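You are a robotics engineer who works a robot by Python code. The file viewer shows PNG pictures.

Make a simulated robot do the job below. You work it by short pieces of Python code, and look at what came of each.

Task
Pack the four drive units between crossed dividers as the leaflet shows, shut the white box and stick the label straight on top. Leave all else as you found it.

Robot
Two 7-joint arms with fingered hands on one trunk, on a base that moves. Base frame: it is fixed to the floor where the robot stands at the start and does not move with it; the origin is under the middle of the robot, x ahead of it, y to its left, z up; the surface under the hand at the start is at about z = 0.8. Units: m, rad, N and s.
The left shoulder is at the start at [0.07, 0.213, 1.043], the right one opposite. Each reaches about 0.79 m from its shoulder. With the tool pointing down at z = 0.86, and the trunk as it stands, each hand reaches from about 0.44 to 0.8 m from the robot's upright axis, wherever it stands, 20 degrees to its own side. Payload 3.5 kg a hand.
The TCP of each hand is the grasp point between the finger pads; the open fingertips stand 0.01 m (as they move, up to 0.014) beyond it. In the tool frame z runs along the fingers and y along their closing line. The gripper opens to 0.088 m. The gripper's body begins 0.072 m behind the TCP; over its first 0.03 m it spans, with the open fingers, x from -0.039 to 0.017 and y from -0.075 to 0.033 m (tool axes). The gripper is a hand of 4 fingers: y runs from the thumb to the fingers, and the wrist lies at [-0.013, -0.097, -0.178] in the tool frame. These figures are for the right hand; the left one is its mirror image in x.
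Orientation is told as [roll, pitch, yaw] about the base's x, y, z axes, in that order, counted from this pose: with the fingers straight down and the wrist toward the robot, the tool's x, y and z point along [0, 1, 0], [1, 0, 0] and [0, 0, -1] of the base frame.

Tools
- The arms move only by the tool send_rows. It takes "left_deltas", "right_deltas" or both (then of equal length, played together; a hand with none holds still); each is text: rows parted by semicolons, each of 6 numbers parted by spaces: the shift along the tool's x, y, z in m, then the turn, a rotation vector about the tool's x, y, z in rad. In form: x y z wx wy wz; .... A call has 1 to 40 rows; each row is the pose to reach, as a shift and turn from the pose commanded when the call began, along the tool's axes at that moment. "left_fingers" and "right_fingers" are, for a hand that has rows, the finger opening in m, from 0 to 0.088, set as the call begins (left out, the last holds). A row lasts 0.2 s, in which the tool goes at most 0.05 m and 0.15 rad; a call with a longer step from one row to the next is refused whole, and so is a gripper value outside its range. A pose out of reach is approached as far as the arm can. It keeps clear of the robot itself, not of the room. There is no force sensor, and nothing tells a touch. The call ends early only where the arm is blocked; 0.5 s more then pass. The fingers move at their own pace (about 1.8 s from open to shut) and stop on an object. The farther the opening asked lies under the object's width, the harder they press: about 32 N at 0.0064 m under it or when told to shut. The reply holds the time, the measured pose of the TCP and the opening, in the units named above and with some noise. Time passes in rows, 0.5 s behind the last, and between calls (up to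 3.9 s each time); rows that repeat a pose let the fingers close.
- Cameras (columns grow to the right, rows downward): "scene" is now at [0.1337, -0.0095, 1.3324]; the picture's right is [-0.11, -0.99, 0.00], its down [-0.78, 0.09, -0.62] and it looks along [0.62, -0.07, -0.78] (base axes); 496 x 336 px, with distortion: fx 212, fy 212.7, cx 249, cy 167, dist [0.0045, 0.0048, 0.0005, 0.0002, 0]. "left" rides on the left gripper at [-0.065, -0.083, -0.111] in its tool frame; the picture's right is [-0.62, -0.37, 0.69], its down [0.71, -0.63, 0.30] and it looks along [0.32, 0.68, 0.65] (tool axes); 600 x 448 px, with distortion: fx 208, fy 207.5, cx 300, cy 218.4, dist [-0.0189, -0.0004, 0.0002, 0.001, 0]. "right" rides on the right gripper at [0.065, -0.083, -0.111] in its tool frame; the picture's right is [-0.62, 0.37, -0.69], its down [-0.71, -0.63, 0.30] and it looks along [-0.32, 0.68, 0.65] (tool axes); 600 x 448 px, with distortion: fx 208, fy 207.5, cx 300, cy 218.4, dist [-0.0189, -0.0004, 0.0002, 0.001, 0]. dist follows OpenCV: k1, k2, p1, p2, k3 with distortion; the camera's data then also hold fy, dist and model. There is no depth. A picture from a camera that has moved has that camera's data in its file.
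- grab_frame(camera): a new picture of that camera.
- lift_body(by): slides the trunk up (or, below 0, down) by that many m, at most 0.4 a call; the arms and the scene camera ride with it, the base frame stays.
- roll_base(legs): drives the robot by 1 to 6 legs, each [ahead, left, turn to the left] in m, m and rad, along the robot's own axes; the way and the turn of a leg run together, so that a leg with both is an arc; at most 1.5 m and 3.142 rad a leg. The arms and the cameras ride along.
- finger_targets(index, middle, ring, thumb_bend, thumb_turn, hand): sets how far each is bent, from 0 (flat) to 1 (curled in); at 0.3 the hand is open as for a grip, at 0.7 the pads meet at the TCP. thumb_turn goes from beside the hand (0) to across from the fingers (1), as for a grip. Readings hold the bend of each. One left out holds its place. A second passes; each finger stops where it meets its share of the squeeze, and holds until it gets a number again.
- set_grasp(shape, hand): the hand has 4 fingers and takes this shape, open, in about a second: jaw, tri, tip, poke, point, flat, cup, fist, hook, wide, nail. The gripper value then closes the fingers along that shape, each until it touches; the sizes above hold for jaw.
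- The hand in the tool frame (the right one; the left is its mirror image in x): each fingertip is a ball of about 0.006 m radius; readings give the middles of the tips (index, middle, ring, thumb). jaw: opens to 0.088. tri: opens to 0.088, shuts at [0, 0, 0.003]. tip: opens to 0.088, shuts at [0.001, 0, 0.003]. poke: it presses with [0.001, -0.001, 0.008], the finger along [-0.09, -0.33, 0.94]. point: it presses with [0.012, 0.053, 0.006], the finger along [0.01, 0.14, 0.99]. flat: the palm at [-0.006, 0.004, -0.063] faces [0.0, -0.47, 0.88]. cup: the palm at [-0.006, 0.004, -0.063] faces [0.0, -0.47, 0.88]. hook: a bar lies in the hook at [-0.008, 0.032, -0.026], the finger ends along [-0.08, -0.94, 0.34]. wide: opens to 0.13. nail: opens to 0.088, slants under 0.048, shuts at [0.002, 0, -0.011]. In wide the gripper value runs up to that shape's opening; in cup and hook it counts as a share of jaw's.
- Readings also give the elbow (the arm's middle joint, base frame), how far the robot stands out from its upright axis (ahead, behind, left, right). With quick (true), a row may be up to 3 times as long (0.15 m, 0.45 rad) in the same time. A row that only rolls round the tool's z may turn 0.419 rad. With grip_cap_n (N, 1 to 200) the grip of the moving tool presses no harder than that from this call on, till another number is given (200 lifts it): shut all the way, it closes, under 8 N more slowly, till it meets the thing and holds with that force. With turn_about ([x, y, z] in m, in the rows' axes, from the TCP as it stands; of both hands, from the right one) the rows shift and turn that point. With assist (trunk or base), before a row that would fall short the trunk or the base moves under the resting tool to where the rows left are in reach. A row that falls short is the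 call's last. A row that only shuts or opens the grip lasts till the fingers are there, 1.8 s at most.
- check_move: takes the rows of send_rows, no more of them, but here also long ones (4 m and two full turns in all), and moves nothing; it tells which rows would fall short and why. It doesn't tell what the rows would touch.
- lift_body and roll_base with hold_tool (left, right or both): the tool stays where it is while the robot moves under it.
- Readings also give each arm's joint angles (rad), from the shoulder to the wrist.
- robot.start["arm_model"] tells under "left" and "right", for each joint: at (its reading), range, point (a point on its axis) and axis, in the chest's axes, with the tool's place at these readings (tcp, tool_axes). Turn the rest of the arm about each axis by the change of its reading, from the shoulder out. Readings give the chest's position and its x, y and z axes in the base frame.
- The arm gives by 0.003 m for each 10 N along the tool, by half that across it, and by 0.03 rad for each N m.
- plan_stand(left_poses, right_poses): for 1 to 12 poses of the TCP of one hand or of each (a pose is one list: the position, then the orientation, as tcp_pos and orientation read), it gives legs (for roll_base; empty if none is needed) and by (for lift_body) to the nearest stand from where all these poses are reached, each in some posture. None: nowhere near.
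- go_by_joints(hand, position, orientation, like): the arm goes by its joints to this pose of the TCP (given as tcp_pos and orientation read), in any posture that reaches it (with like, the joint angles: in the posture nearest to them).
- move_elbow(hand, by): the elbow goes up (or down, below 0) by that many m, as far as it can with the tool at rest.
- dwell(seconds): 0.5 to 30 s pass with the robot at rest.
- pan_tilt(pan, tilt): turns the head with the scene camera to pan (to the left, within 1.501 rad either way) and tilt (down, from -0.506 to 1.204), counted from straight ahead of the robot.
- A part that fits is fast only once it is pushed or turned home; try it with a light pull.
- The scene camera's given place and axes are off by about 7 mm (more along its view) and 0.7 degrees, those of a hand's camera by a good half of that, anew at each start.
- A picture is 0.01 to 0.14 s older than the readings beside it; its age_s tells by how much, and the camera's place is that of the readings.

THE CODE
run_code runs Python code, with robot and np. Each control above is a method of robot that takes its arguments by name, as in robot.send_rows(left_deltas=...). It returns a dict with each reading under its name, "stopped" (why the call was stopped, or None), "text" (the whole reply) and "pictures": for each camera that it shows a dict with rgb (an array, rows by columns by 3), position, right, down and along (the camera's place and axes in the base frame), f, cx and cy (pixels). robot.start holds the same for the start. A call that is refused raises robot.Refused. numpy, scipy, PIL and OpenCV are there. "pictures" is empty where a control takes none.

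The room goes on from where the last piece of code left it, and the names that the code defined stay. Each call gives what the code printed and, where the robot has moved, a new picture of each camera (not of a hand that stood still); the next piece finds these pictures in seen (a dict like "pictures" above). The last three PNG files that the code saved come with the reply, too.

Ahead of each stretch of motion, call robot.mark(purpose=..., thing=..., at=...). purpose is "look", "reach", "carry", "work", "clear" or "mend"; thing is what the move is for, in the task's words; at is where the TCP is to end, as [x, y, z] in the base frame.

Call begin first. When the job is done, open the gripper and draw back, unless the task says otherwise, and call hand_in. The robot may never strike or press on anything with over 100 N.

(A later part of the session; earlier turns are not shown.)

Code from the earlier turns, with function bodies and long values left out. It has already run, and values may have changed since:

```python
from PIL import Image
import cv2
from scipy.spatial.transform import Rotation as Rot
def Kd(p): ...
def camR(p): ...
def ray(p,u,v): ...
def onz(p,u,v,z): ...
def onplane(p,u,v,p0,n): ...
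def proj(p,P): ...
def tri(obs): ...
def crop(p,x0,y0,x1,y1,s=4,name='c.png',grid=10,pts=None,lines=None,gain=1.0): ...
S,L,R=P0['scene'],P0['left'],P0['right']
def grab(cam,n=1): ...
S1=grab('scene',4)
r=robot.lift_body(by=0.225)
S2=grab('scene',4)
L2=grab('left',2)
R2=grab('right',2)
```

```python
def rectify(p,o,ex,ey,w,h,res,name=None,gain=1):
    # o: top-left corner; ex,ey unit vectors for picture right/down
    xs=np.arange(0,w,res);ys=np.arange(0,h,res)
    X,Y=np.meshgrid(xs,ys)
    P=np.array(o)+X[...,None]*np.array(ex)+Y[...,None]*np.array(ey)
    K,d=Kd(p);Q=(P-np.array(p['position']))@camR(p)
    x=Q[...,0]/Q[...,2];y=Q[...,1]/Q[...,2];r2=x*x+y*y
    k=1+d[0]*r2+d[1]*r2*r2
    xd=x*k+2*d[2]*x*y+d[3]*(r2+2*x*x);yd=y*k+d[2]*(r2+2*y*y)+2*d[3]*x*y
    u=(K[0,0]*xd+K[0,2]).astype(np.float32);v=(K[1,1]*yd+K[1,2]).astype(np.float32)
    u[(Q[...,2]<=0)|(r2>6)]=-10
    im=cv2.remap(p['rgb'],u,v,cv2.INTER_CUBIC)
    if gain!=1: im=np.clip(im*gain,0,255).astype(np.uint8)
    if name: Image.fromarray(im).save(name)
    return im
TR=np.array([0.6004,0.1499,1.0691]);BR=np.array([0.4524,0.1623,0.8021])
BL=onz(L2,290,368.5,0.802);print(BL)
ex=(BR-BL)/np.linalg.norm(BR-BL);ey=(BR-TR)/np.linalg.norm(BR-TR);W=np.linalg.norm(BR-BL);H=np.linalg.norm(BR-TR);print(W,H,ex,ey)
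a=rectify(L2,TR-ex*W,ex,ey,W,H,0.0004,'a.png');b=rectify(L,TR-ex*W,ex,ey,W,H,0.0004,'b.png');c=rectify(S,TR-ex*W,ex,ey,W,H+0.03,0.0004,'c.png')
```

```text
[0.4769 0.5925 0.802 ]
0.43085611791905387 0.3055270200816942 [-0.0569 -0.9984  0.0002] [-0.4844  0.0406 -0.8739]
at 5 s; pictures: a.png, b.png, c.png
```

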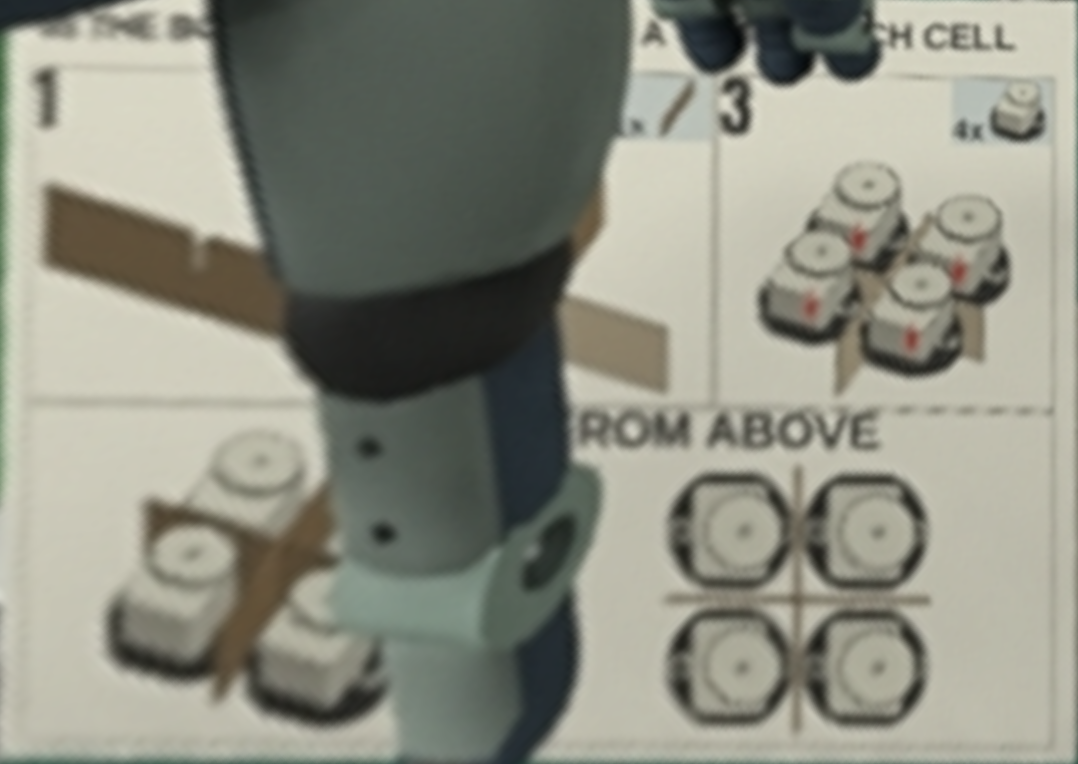

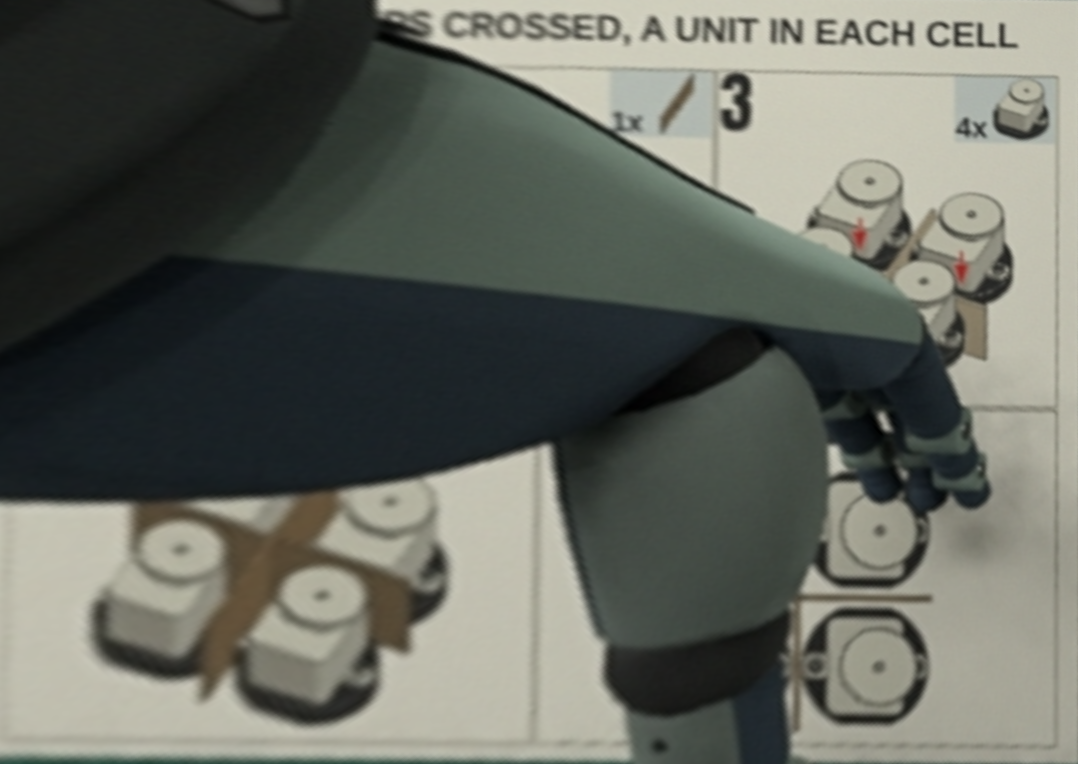

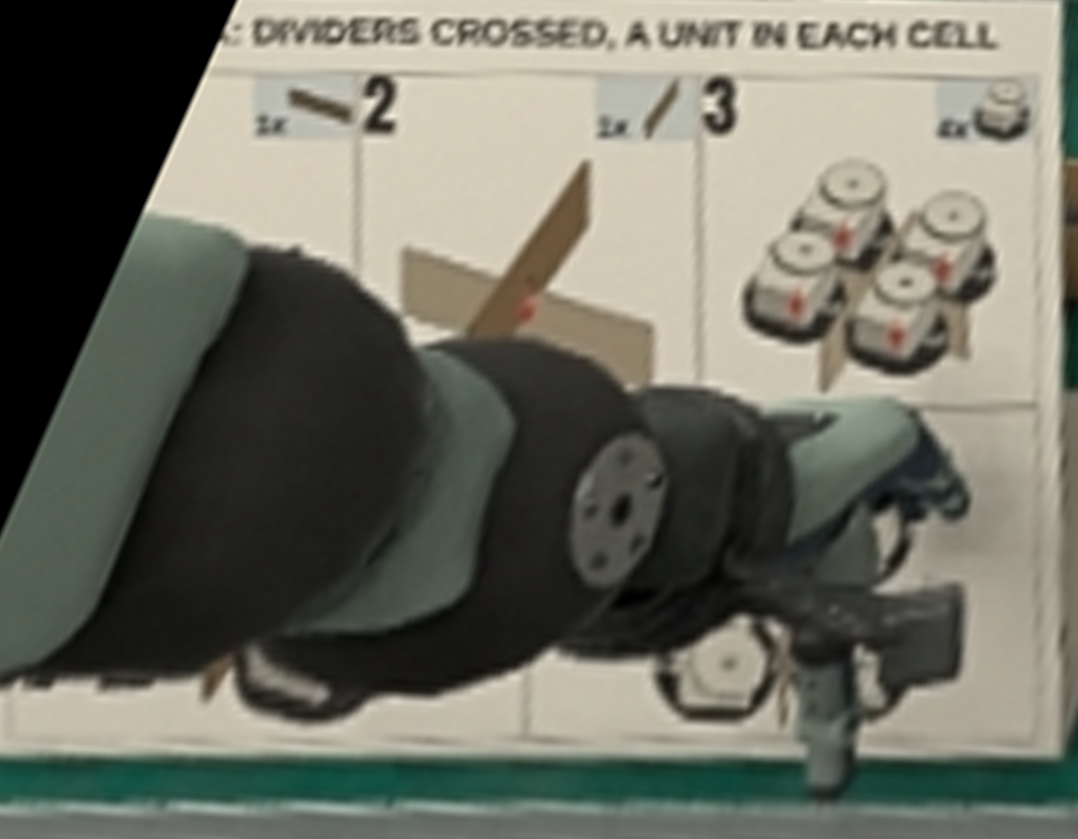

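```python
AM=robot.start['arm_model']
B0=np.array([[0,1,0],[1,0,0],[0,0,-1.]]).T
def o2R(o): return Rot.from_euler('xyz',o).as_matrix()@B0
def R2o(Rm): return Rot.from_matrix(Rm@B0.T).as_euler('xyz')
def fk(hand,q,chest=None,cR=None,full=False):
    m=AM[hand];Rm=np.eye(3);t=np.zeros(3);pts=[];axs=[]
    for i in range(7):
        a=np.array(m['axis'][i]);a=a/np.linalg.norm(a);p=np.array(m['point'][i])
        pts.append(Rm@p+t);axs.append(Rm@a)
        Ri=Rot.from_rotvec(a*(q[i]-m['at'][i])).as_matrix()
        t=Rm@(p-Ri@p)+t;Rm=Rm@Ri
    tcp=Rm@np.array(m['tcp'])+t;T=Rm@np.array(m['tool_axes']).T
    pts=np.array(pts);axs=np.array(axs)
    if chest is not None:
        if cR is None: cR=np.eye(3)
        tcp=cR@tcp+chest;T=cR@T;pts=pts@cR.T+chest;axs=axs@cR.T
    return (tcp,T,pts,axs) if full else (tcp,T)
from scipy.optimize import least_squares
def ik(hand,pos,Rm,chest,q0,cR=None,w=0.01):
    rg=np.array(AM[hand]['range']);q0=np.clip(np.array(q0,float),rg[:,0]+1e-3,rg[:,1]-1e-3)
    def f(q):
        t,T=fk(hand,q,chest,cR)
        return np.r_[(t-pos)*5,Rot.from_matrix(T@Rm.T).as_rotvec(),w*(q-q0)]
    s=least_squares(f,q0,bounds=(rg[:,0],rg[:,1]))
    e=f(s.x);return s.x,np.linalg.norm(e[:3])/5,np.linalg.norm(e[3:6])
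print(fk('left',r['left_joint angles'],np.array(r['chest position']),np.array(r['chest axes']).T))
for nm,(u,v) in dict(basefront=(248,300),basefl=(222,303),legR=(290,257),legL=(143,266),legL2=(96,265),wall1=(301,250),wall2=(315,330)).items():
    print(nm,onz(S,u,v,0.0),onz(S,u,v,0.25))
print('base front',tri([(L,545,381),(L2,538,367)]))
print('leg',tri([(L,380,330),(L2,399,328)]))
print('wall R', onz(R,127,335,0.0),onz(R,25,446,0),onz(R2,115,337,0),onz(R2,10,446,0))
print('lid top corners',tri([(S,202,77.5),(S2,324,199),(S1,343,143)]),tri([(L2,346,98),(S2,324,199)]))
print('wing R',tri([(R,337,56),(R2,225,167)]),tri([(R2,247,144),(S,290,86)]))
print('wing L',tri([(L,208,25),(L2,329.5,139.5)]),tri([(L,258,73),(L2,349,159)]))
```

```text
(array([0.4275, 0.1855, 1.1441]), array([[ 0.0006,  1.    , -0.0005],
       [ 1.    , -0.0006,  0.0014],
       [ 0.0014, -0.0005, -1.    ]]))
basefront [ 0.2892 -0.0216  0.    ] [ 0.26   -0.0193  0.25  ]
basefl [0.2914 0.1171 0.    ] [0.2618 0.0934 0.25  ]
legR [ 0.4782 -0.2963  0.    ] [ 0.4135 -0.2425  0.25  ]
legL [0.5272 0.5701 0.    ] [0.4533 0.4613 0.25  ]
legL2 [0.5653 0.8434 0.    ] [0.4843 0.6833 0.25  ]
wall1 [ 0.5106 -0.3727  0.    ] [ 0.4399 -0.3046  0.25  ]
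wall2 [ 0.1271 -0.3387  0.    ] [ 0.1283 -0.277   0.25  ]
base front (array([ 0.1816,  0.211 , -0.001 ]), [0.0006, 0.0006])
leg (array([0.5266, 0.5504, 0.0467]), [0.0013, 0.0013])
wall R [ 0.4114 -0.3596  0.    ] [ 0.1105 -0.3543  0.    ] [ 0.3876 -0.3644  0.    ] [ 0.0332 -0.3548  0.    ]
lid top corners (array([0.6533, 0.0511, 1.0491]), [0.005, 0.0008, 0.0058]) (array([0.6404, 0.051 , 1.0631]), [0.0001, 0.0001])
wing R (array([ 0.6476, -0.1896,  0.951 ]), [0.0001, 0.0001]) (array([ 0.6646, -0.1865,  1.0073]), [0.0019, 0.0019])
wing L (array([0.669 , 0.1064, 1.0185]), [0.001, 0.001]) (array([0.6701, 0.1086, 0.95  ]), [0.0011, 0.0011])
at 5 s; pictures: none, as the robot has not moved
```

```python
qL=r['left_joint angles'];qR=r['right_joint angles']
for bx,by,cz in [(0.2,0.05,1.267),(0.24,0.05,1.267),(0.2,0.05,1.15)]:
    ch=np.array([bx,by,cz]);print('stand',ch)
    for nm,pos,o in [('u1',[0.93,0.41,0.86],[0,0,0]),('u2',[0.965,0.245,0.86],[0,0,0]),('u2p',[0.965,0.245,0.86],[0,-0.3,0]),('u3',[0.94,0.06,0.86],[0,0,0]),('div',[0.73,0.29,0.85],[0,0,0]),('box',[0.575,-0.03,0.85],[0,0,0]),('boxhi',[0.575,-0.03,1.1],[0,0,0]),('box-90',[0.575,-0.03,0.85],[0,0,-1.57]),('boxF',[0.53,-0.08,0.85],[0,0,0]),('boxF-90',[0.53,-0.08,0.85],[0,0,-1.57])]:
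        q,e1,e2=ik('left',np.array(pos),o2R(o),ch,qL)
        _,_,pts,_=fk('left',q,ch,full=True)
        print(' ',nm,round(e1,4),round(e2,3),q.round(2),'elbow',pts[3].round(2),'wrist',pts[5].round(2))
print(robot.plan_stand(left_poses=[[0.93,0.41,0.86,0,0,0],[0.965,0.245,0.86,0,0,0],[0.94,0.06,0.86,0,0,0],[0.575,-0.03,0.85,0,0,-0.7]])['text'])
```

```text
stand [0.2   0.05  1.267]
  u1 0.028 0.085 [ 1.26  0.29  0.38  0.2  -0.   -0.39 -0.47] elbow [0.53 0.34 1.15] wrist [0.79 0.41 1.04]
  u2 0.0384 0.106 [ 1.28 -0.01 -0.04  0.2   0.   -0.33  0.05] elbow [0.54 0.26 1.15] wrist [0.81 0.26 1.04]
  u2p 0.0197 0.028 [ 1.21 -0.02 -0.07  0.2   0.01 -0.04  0.07] elbow [0.53 0.26 1.14] wrist [0.8  0.26 1.01]
  u3 0.0424 0.117 [ 1.25 -0.34 -0.48  0.2   0.   -0.37  0.59] elbow [0.53 0.18 1.15] wrist [0.79 0.09 1.04]
  div 0.0 0.0 [ 1.82  0.15  0.    1.67 -0.06  0.48 -0.17] elbow [0.56 0.31 1.31] wrist [0.63 0.3  1.03]
  box 0.0001 0.001 [ 1.51 -0.4   0.89  1.6   1.23  0.65  0.55] elbow [0.53 0.13 1.23] wrist [ 0.48 -0.02  1.03]
  boxhi 0.0 0.0 [ 2.74 -0.4   1.02  2.04  0.7  -0.13  0.79] elbow [0.38 0.13 1.5 ] wrist [ 0.48 -0.02  1.28]
  box-90 0.0 0.0 [ 1.79 -0.38  0.17  1.61 -0.51  0.09 -1.16] elbow [0.54 0.15 1.3 ] wrist [0.59 0.07 1.03]
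  boxF 0.0049 0.046 [ 1.24 -0.4   1.14  1.46  1.47  0.87  0.42] elbow [0.51 0.12 1.17] wrist [ 0.44 -0.06  1.03]
  boxF-90 0.0 0.0 [ 1.77 -0.4   0.39  1.65 -0.28  0.17 -1.15] elbow [0.53 0.14 1.29] wrist [0.54 0.02 1.03]
stand [0.24  0.05  1.267]
  u1 0.0025 0.008 [ 1.27  0.32  0.37  0.23 -0.03 -0.45 -0.47] elbow [0.57 0.35 1.16] wrist [0.83 0.42 1.04]
  u2 0.0102 0.031 [ 1.27 -0.01 -0.02  0.2   0.   -0.4   0.02] elbow [0.58 0.26 1.15] wrist [0.85 0.26 1.04]
  u2p 0.0002 0.0 [ 1.41  0.    0.05  0.64  0.02  0.18 -0.05] elbow [0.59 0.26 1.19] wrist [0.82 0.26 1.  ]
  u3 0.0155 0.047 [ 1.24 -0.36 -0.48  0.2   0.01 -0.44  0.59] elbow [0.57 0.17 1.15] wrist [0.82 0.08 1.04]
  div 0.0 0.0 [ 1.85  0.17 -0.01  1.82 -0.09  0.61 -0.2 ] elbow [0.6  0.31 1.32] wrist [0.63 0.3  1.03]
  box 0.0001 0.001 [ 1.39 -0.4   0.98  1.66  1.46  0.76  0.68] elbow [0.56 0.13 1.2 ] wrist [ 0.48 -0.02  1.03]
  boxhi 0.0001 0.0 [ 2.79 -0.4   1.15  2.14  0.75 -0.14  0.91] elbow [0.41 0.12 1.51] wrist [ 0.48 -0.02  1.28]
  box-90 0.0 0.0 [ 1.82 -0.4   0.21  1.75 -0.49  0.21 -1.19] elbow [0.58 0.14 1.31] wrist [0.59 0.07 1.03]
  boxF 0.0121 0.113 [ 1.24 -0.4   1.11  1.58  1.47  0.86  0.53] elbow [0.55 0.12 1.17] wrist [ 0.46 -0.05  1.03]
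  boxF-90 0.0 0.0 [ 1.77 -0.4   0.46  1.77 -0.22  0.29 -1.18] elbow [0.57 0.14 1.29] wrist [0.54 0.02 1.03]
stand [0.2  0.05 1.15]
  u1 0.004 0.016 [ 1.48  0.3   0.25  0.22 -0.01 -0.64 -0.38] elbow [0.55 0.34 1.1 ] wrist [0.83 0.42 1.04]
  u2 0.0123 0.046 [ 1.47 -0.01 -0.01  0.2   0.   -0.58  0.02] elbow [0.56 0.26 1.09] wrist [0.85 0.26 1.04]
  u2p 0.0001 0.0 [ 1.66  0.01  0.06  0.71  0.03 -0.   -0.05] elbow [0.56 0.26 1.15] wrist [0.82 0.26 1.  ]
  u3 0.0159 0.059 [ 1.46 -0.34 -0.31  0.2   0.01 -0.61  0.46] elbow [0.54 0.17 1.09] wrist [0.82 0.08 1.03]
  div 0.0 0.0 [ 2.2   0.18  0.    1.91  0.    0.35 -0.18] elbow [0.52 0.32 1.3 ] wrist [0.63 0.3  1.03]
  box 0.0001 0.001 [ 1.96 -0.4   1.05  1.89  1.24  0.35  0.72] elbow [0.51 0.12 1.24] wrist [ 0.48 -0.02  1.03]
  boxhi 0.0 0.0 [ 2.97 -0.22  1.06  1.95  0.67 -0.46  0.62] elbow [0.33 0.17 1.43] wrist [ 0.48 -0.02  1.28]
  box-90 0.0 0.0 [ 2.18 -0.29  0.34  1.86 -0.47 -0.01 -1.09] elbow [0.51 0.17 1.29] wrist [0.59 0.07 1.03]
  boxF 0.0097 0.088 [ 1.75 -0.4   1.26  1.81  1.47  0.44  0.67] elbow [0.53 0.12 1.19] wrist [ 0.45 -0.05  1.03]
  boxF-90 0.0 0.0 [ 2.21 -0.4   0.49  1.89 -0.36  0.09 -0.97] elbow [0.5  0.14 1.29] wrist [0.54 0.02 1.03]
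legs: [[0.45, 0.0, 0.0]]
by: 0.0
at 5 s; pictures: scene
```

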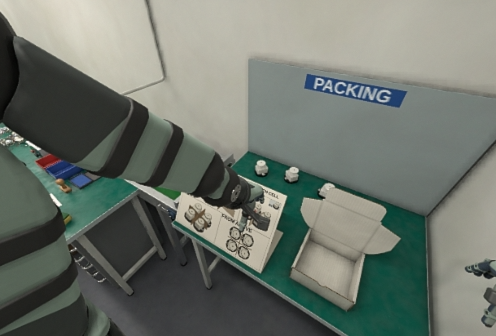

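```python
robot.mark(purpose="reach",thing="dividers",at=[0.63,0.23,1.14])
r=robot.roll_base(legs=[[0.2,0.04,0.0]])
print(r['stopped'])
r=robot.pan_tilt(pan=0.1,tilt=1.05)
print(r['text'])
S3=grab('scene',4);L3=grab('left',2);R3=grab('right',2)
crop(S3,100,40,380,290,5,'s.png',10)
crop(L3,0,0,600,448,2,'l.png',20)
```

```text
None
clock: 8.4
left_tcp_pos: [0.6332, 0.2256, 1.1436]
left_orientation: [0.001, 0.0, -0.003]
left_finger_gap: 0.0874
left_shape: jaw
left_bend: [0.3, 0.3, 0.3, 0.3, 0.97]
left_fingertips: [[-0.0043, 0.0483, 0.0015], [0.0083, 0.0497, 0.0033], [0.0235, 0.0502, 0.0], [0.0, -0.0502, 0.0]]
left_joint angles: [2.969, 0.077, 0.131, 2.403, 0.148, 0.073, 0.045]
left_elbow: [0.3525, 0.2737, 1.5529]
right_tcp_pos: [0.6942, -0.2415, 1.1194]
right_orientation: [0.0, 0.002, -0.001]
right_finger_gap: 0.0876
right_shape: jaw
right_bend: [0.3, 0.3, 0.3, 0.3, 0.97]
right_fingertips: [[0.0047, 0.0492, 0.0017], [-0.0089, 0.0501, 0.0034], [-0.0233, 0.0504, -0.0006], [0.0002, -0.0499, 0.0014]]
right_joint angles: [2.747, 0.117, -0.257, 2.142, -0.162, 0.037, -0.237]
right_elbow: [0.4099, -0.2157, 1.5255]
trunk travel left (down, up): [-0.83, 0.01]
robot x, y, heading: [0.2055, 0.0393, -0.003]
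stands out: [0.555, 0.265, 0.283, 0.342]
chest position: [0.2056, 0.0402, 1.2672]
chest axes: [[1.0, -0.0014, -0.0026], [0.0014, 1.0, 0.0002], [0.0026, -0.0002, 1.0]]
head pan, tilt: [0.099, 1.049]
at 8 s; pictures: scene, right, left, s.png, l.png
```

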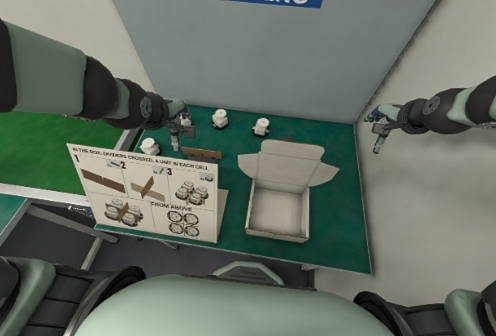

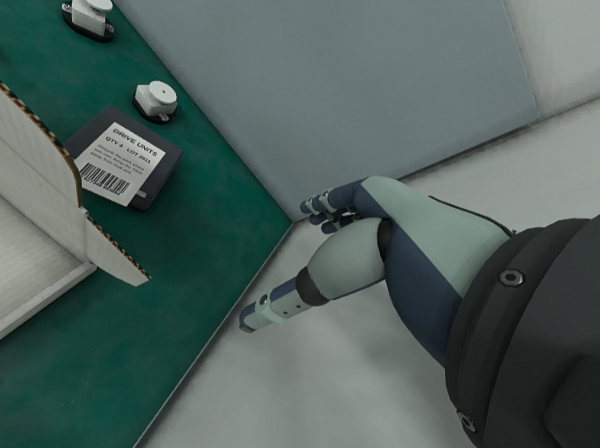

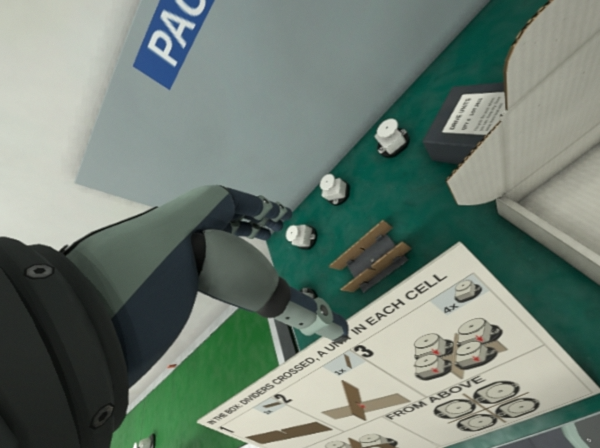

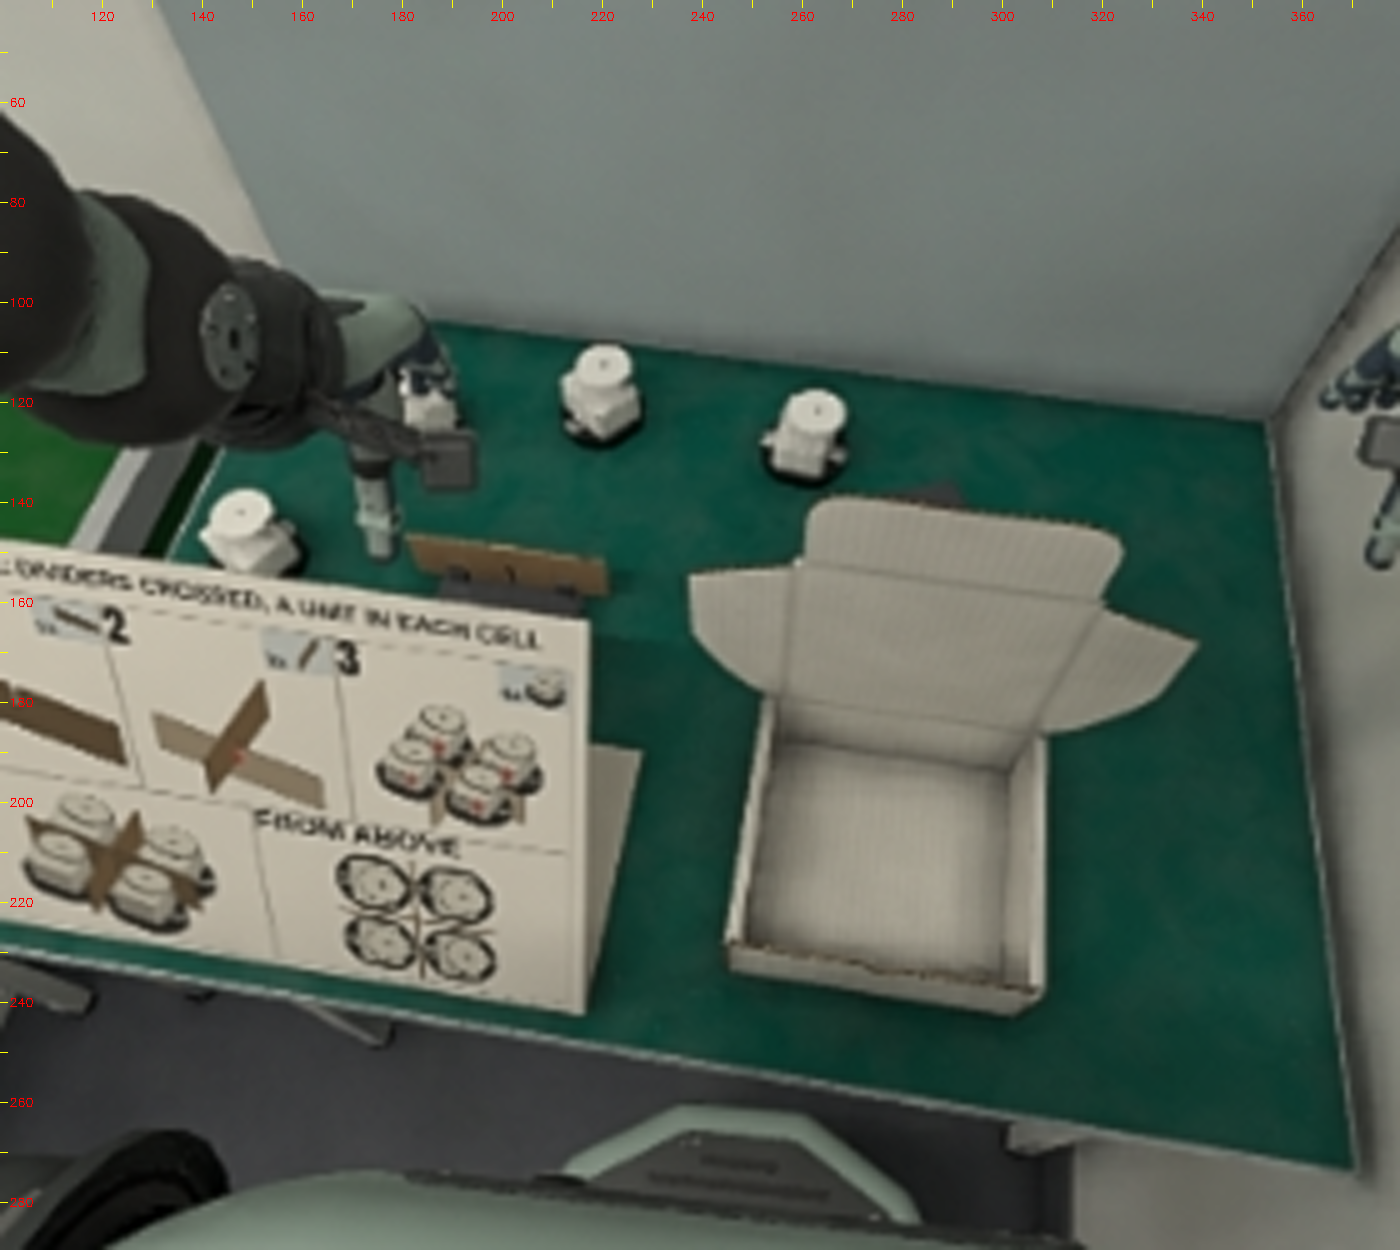

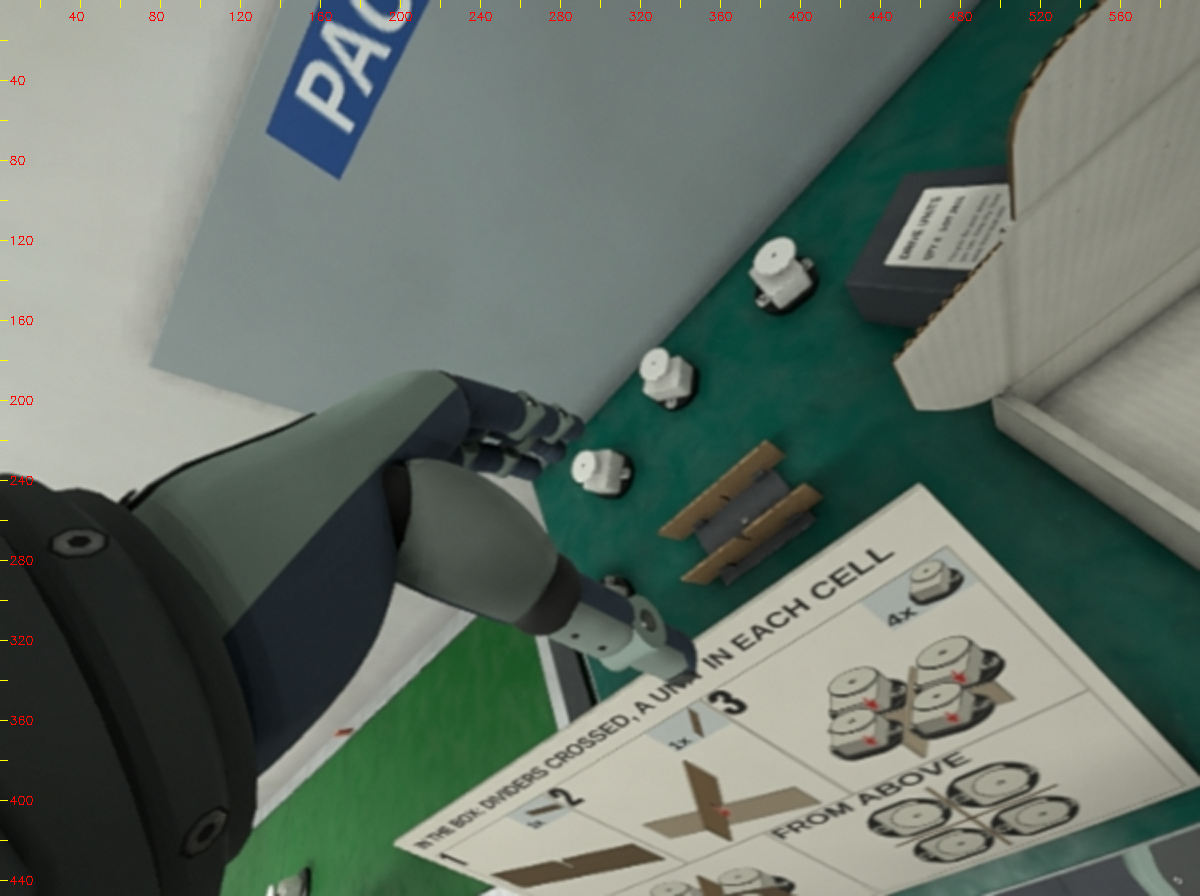

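```python
L3=grab('left',6);R3=grab('right',6)
crop(R3,40,70,200,230,7,'r.png',10,gain=1.3)
crop(L3,320,205,425,305,11,'l.png',5,gain=1.4)
crop(L3,410,70,530,215,8,'l2.png',5,gain=1.3)
```

```text
at 8 s; pictures: r.png, l.png, l2.png
```

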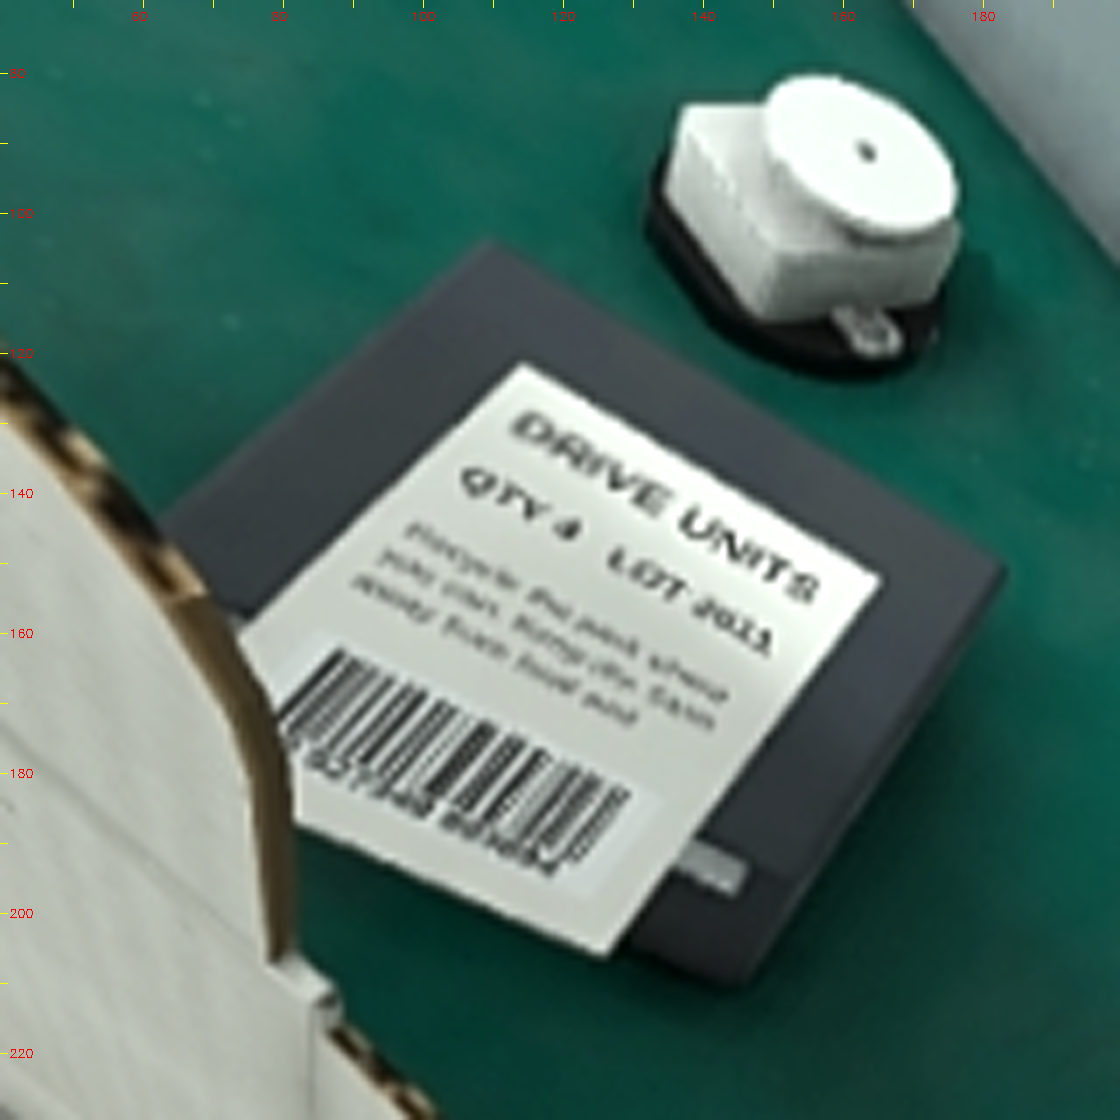

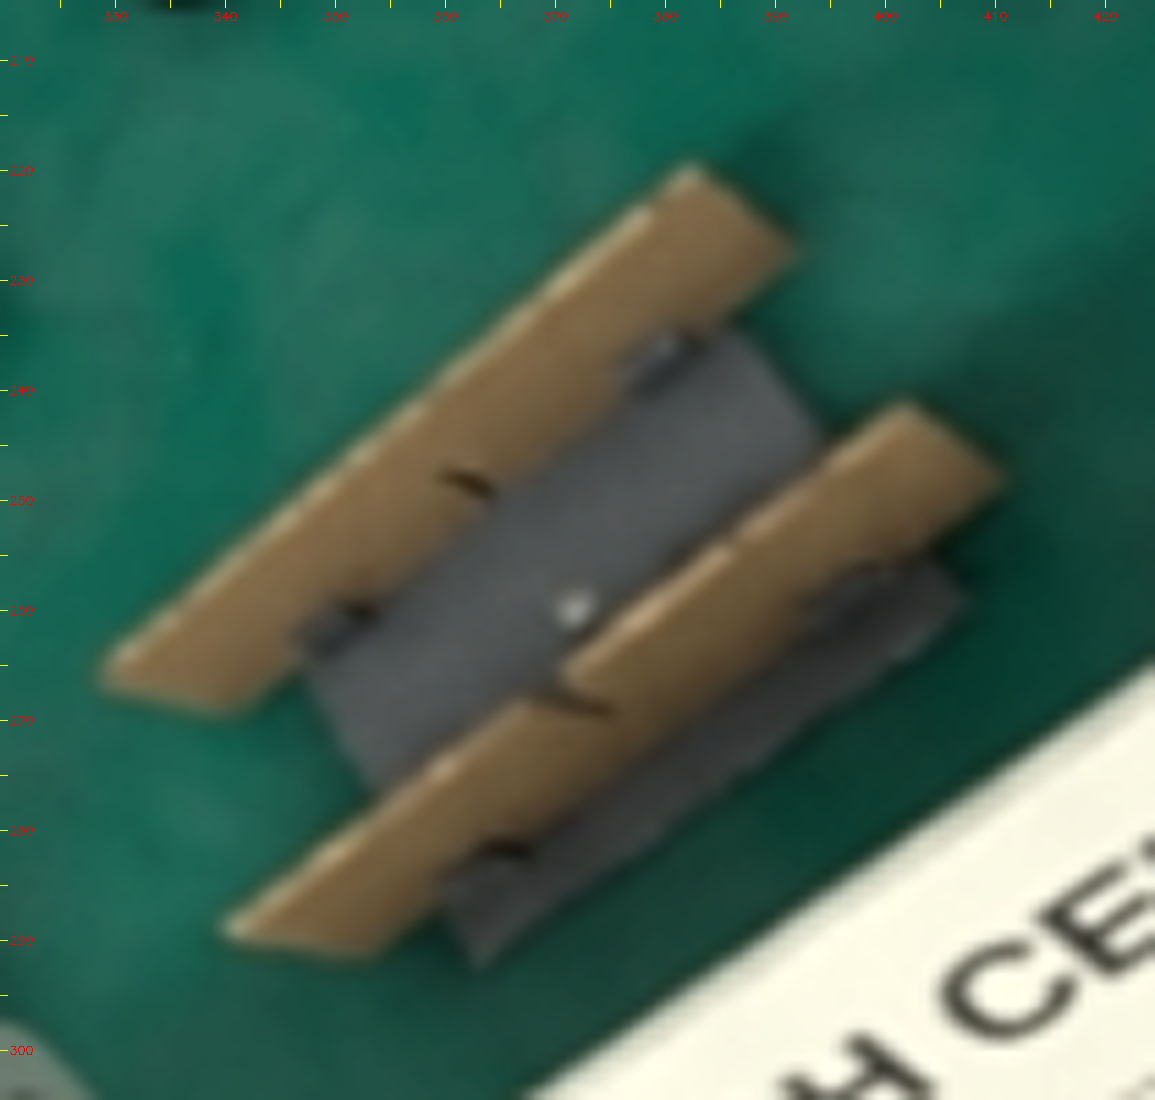

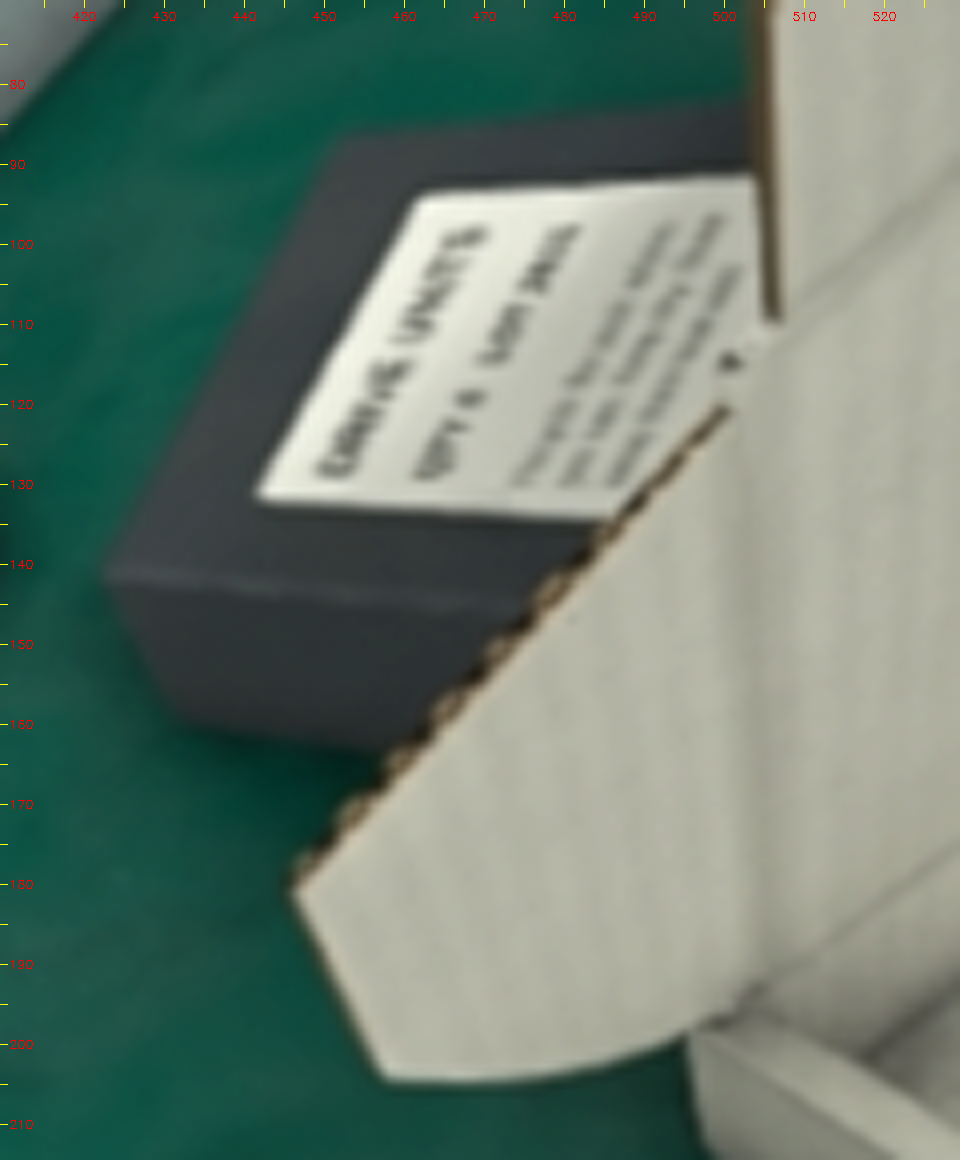

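```python
import pickle
V=dict(S=S,S1=S1,S2=S2,S3=S3,L=L,L2=L2,L3=L3,R=R,R2=R2,R3=R3)
def sheet(items,name='sheet.png',rad=10,s=9,cols=7,gain=1.2):
    # items: (label,view,u,v)
    tiles=[]
    for lab,p,u,v in items:
        if isinstance(p,str): lab=p+':'+lab;p=V[p]
        n=(2*rad+1)*s
        M=np.array([[s,0,n/2-0.5-u*s],[0,s,n/2-0.5-v*s]],float)
        t=cv2.warpAffine(np.clip(p['rgb']*gain,0,255).astype(np.uint8),M,(n,n),flags=cv2.INTER_CUBIC)
        c=n//2
        for d in (1,-1):
            cv2.line(t,(c+d*4,c),(c+d*12,c),(255,0,255),1);cv2.line(t,(c,c+d*4),(c,c+d*12),(255,0,255),1)
        cv2.putText(t,lab,(2,12),0,.42,(255,0,0),1);cv2.putText(t,'%.1f %.1f'%(u,v),(2,n-4),0,.42,(255,255,0),1)
        t[0]=0;t[:,0]=0;tiles.append(t)
    while len(tiles)%cols: tiles.append(np.zeros_like(tiles[0]))
    Image.fromarray(np.vstack([np.hstack(tiles[i:i+cols]) for i in range(0,len(tiles),cols)])).save(name)
OB={
'leafTR':dict(S=(153.7,86),S1=(297.5,135.5),S2=(286.5,195.5),S3=(217.3,163.3),L=(123.5,23),L2=(311,162.5),L3=(459.5,241.5)),
'leafBR':dict(S=(173.5,201),S1=(264,237.5),S2=(260,273),S3=(216.3,242.3),L=(384,245.5),L2=(434.5,273)),
'leafTL':dict(S1=(177.5,98.5),S3=(66.5,143.5),L3=(196.5,422)),
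'leafft':dict(S=(182.5,151),S1=(290,195.5),S2=(282.5,233),S3=(228,190),L=(317,161.5),L2=(374.5,207),R2=(35.7,48.7)),
'tabFR':dict(S=(349.3,198.5),S3=(371,273),R=(221,397),R2=(161,357)),
'wingLt':dict(S=(180.5,88),S2=(303,197),S3=(237.3,154.3),L=(208,25),L2=(329.5,139.5),L3=(446,180.3),S1=(316.5,143)),
'wingRt':dict(S=(290,86),S2=(399.5,238),S3=(339.3,168.5),R2=(247,144),R3=(151,279)),
'u2dot':dict(S=(166,83),S1=(301,131),S2=(293.7,169.3),S3=(220.2,112.5),L2=(291,160),L3=(326.5,181.5)),
'u3dot':dict(S2=(329,186),S3=(263,121.5),L2=(332.5,119.5),L3=(386.5,127.5),R3=(162.7,91.2)),
'u1dot':dict(S2=(260.8,162),L3=(291,233)),
'labTL':dict(L3=(441.5,131.5),R3=(113.5,121.3)),
'labTR':dict(L3=(461.8,93.5),R3=(164.8,152)),
'boxFLb':dict(S=(207.3,186.7),S2=(289.3,276),L=(425,164),L2=(459,223.5),S1=(299,241.5)),
'boxFRb':dict(S=(272.8,183.8),S2=(346.5,310.5),R=(77,160),R2=(83,233),L2=(573,139)),
'boardTL':dict(S2=(248.5,57),L2=(96,157),L3=(75,183)),
'signBL':dict(S1=(316,25),S2=(304,86),L2=(167,87),L3=(169,89)),
'signTL':dict(S1=(318,4.5),S2=(307,74),L2=(141,71),L3=(133,66)),
'signBR':dict(S1=(436,35),S2=(400,107),S3=(321,8)),
}
def allitems(keys): return [(k,v,*uv) for k in keys for v,uv in OB[k].items()]
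it=allitems(OB);print(len(it))
sheet(it[:42],'a.png');sheet(it[42:],'b.png')
```

```text
80
at 8 s; pictures: a.png, b.png
```

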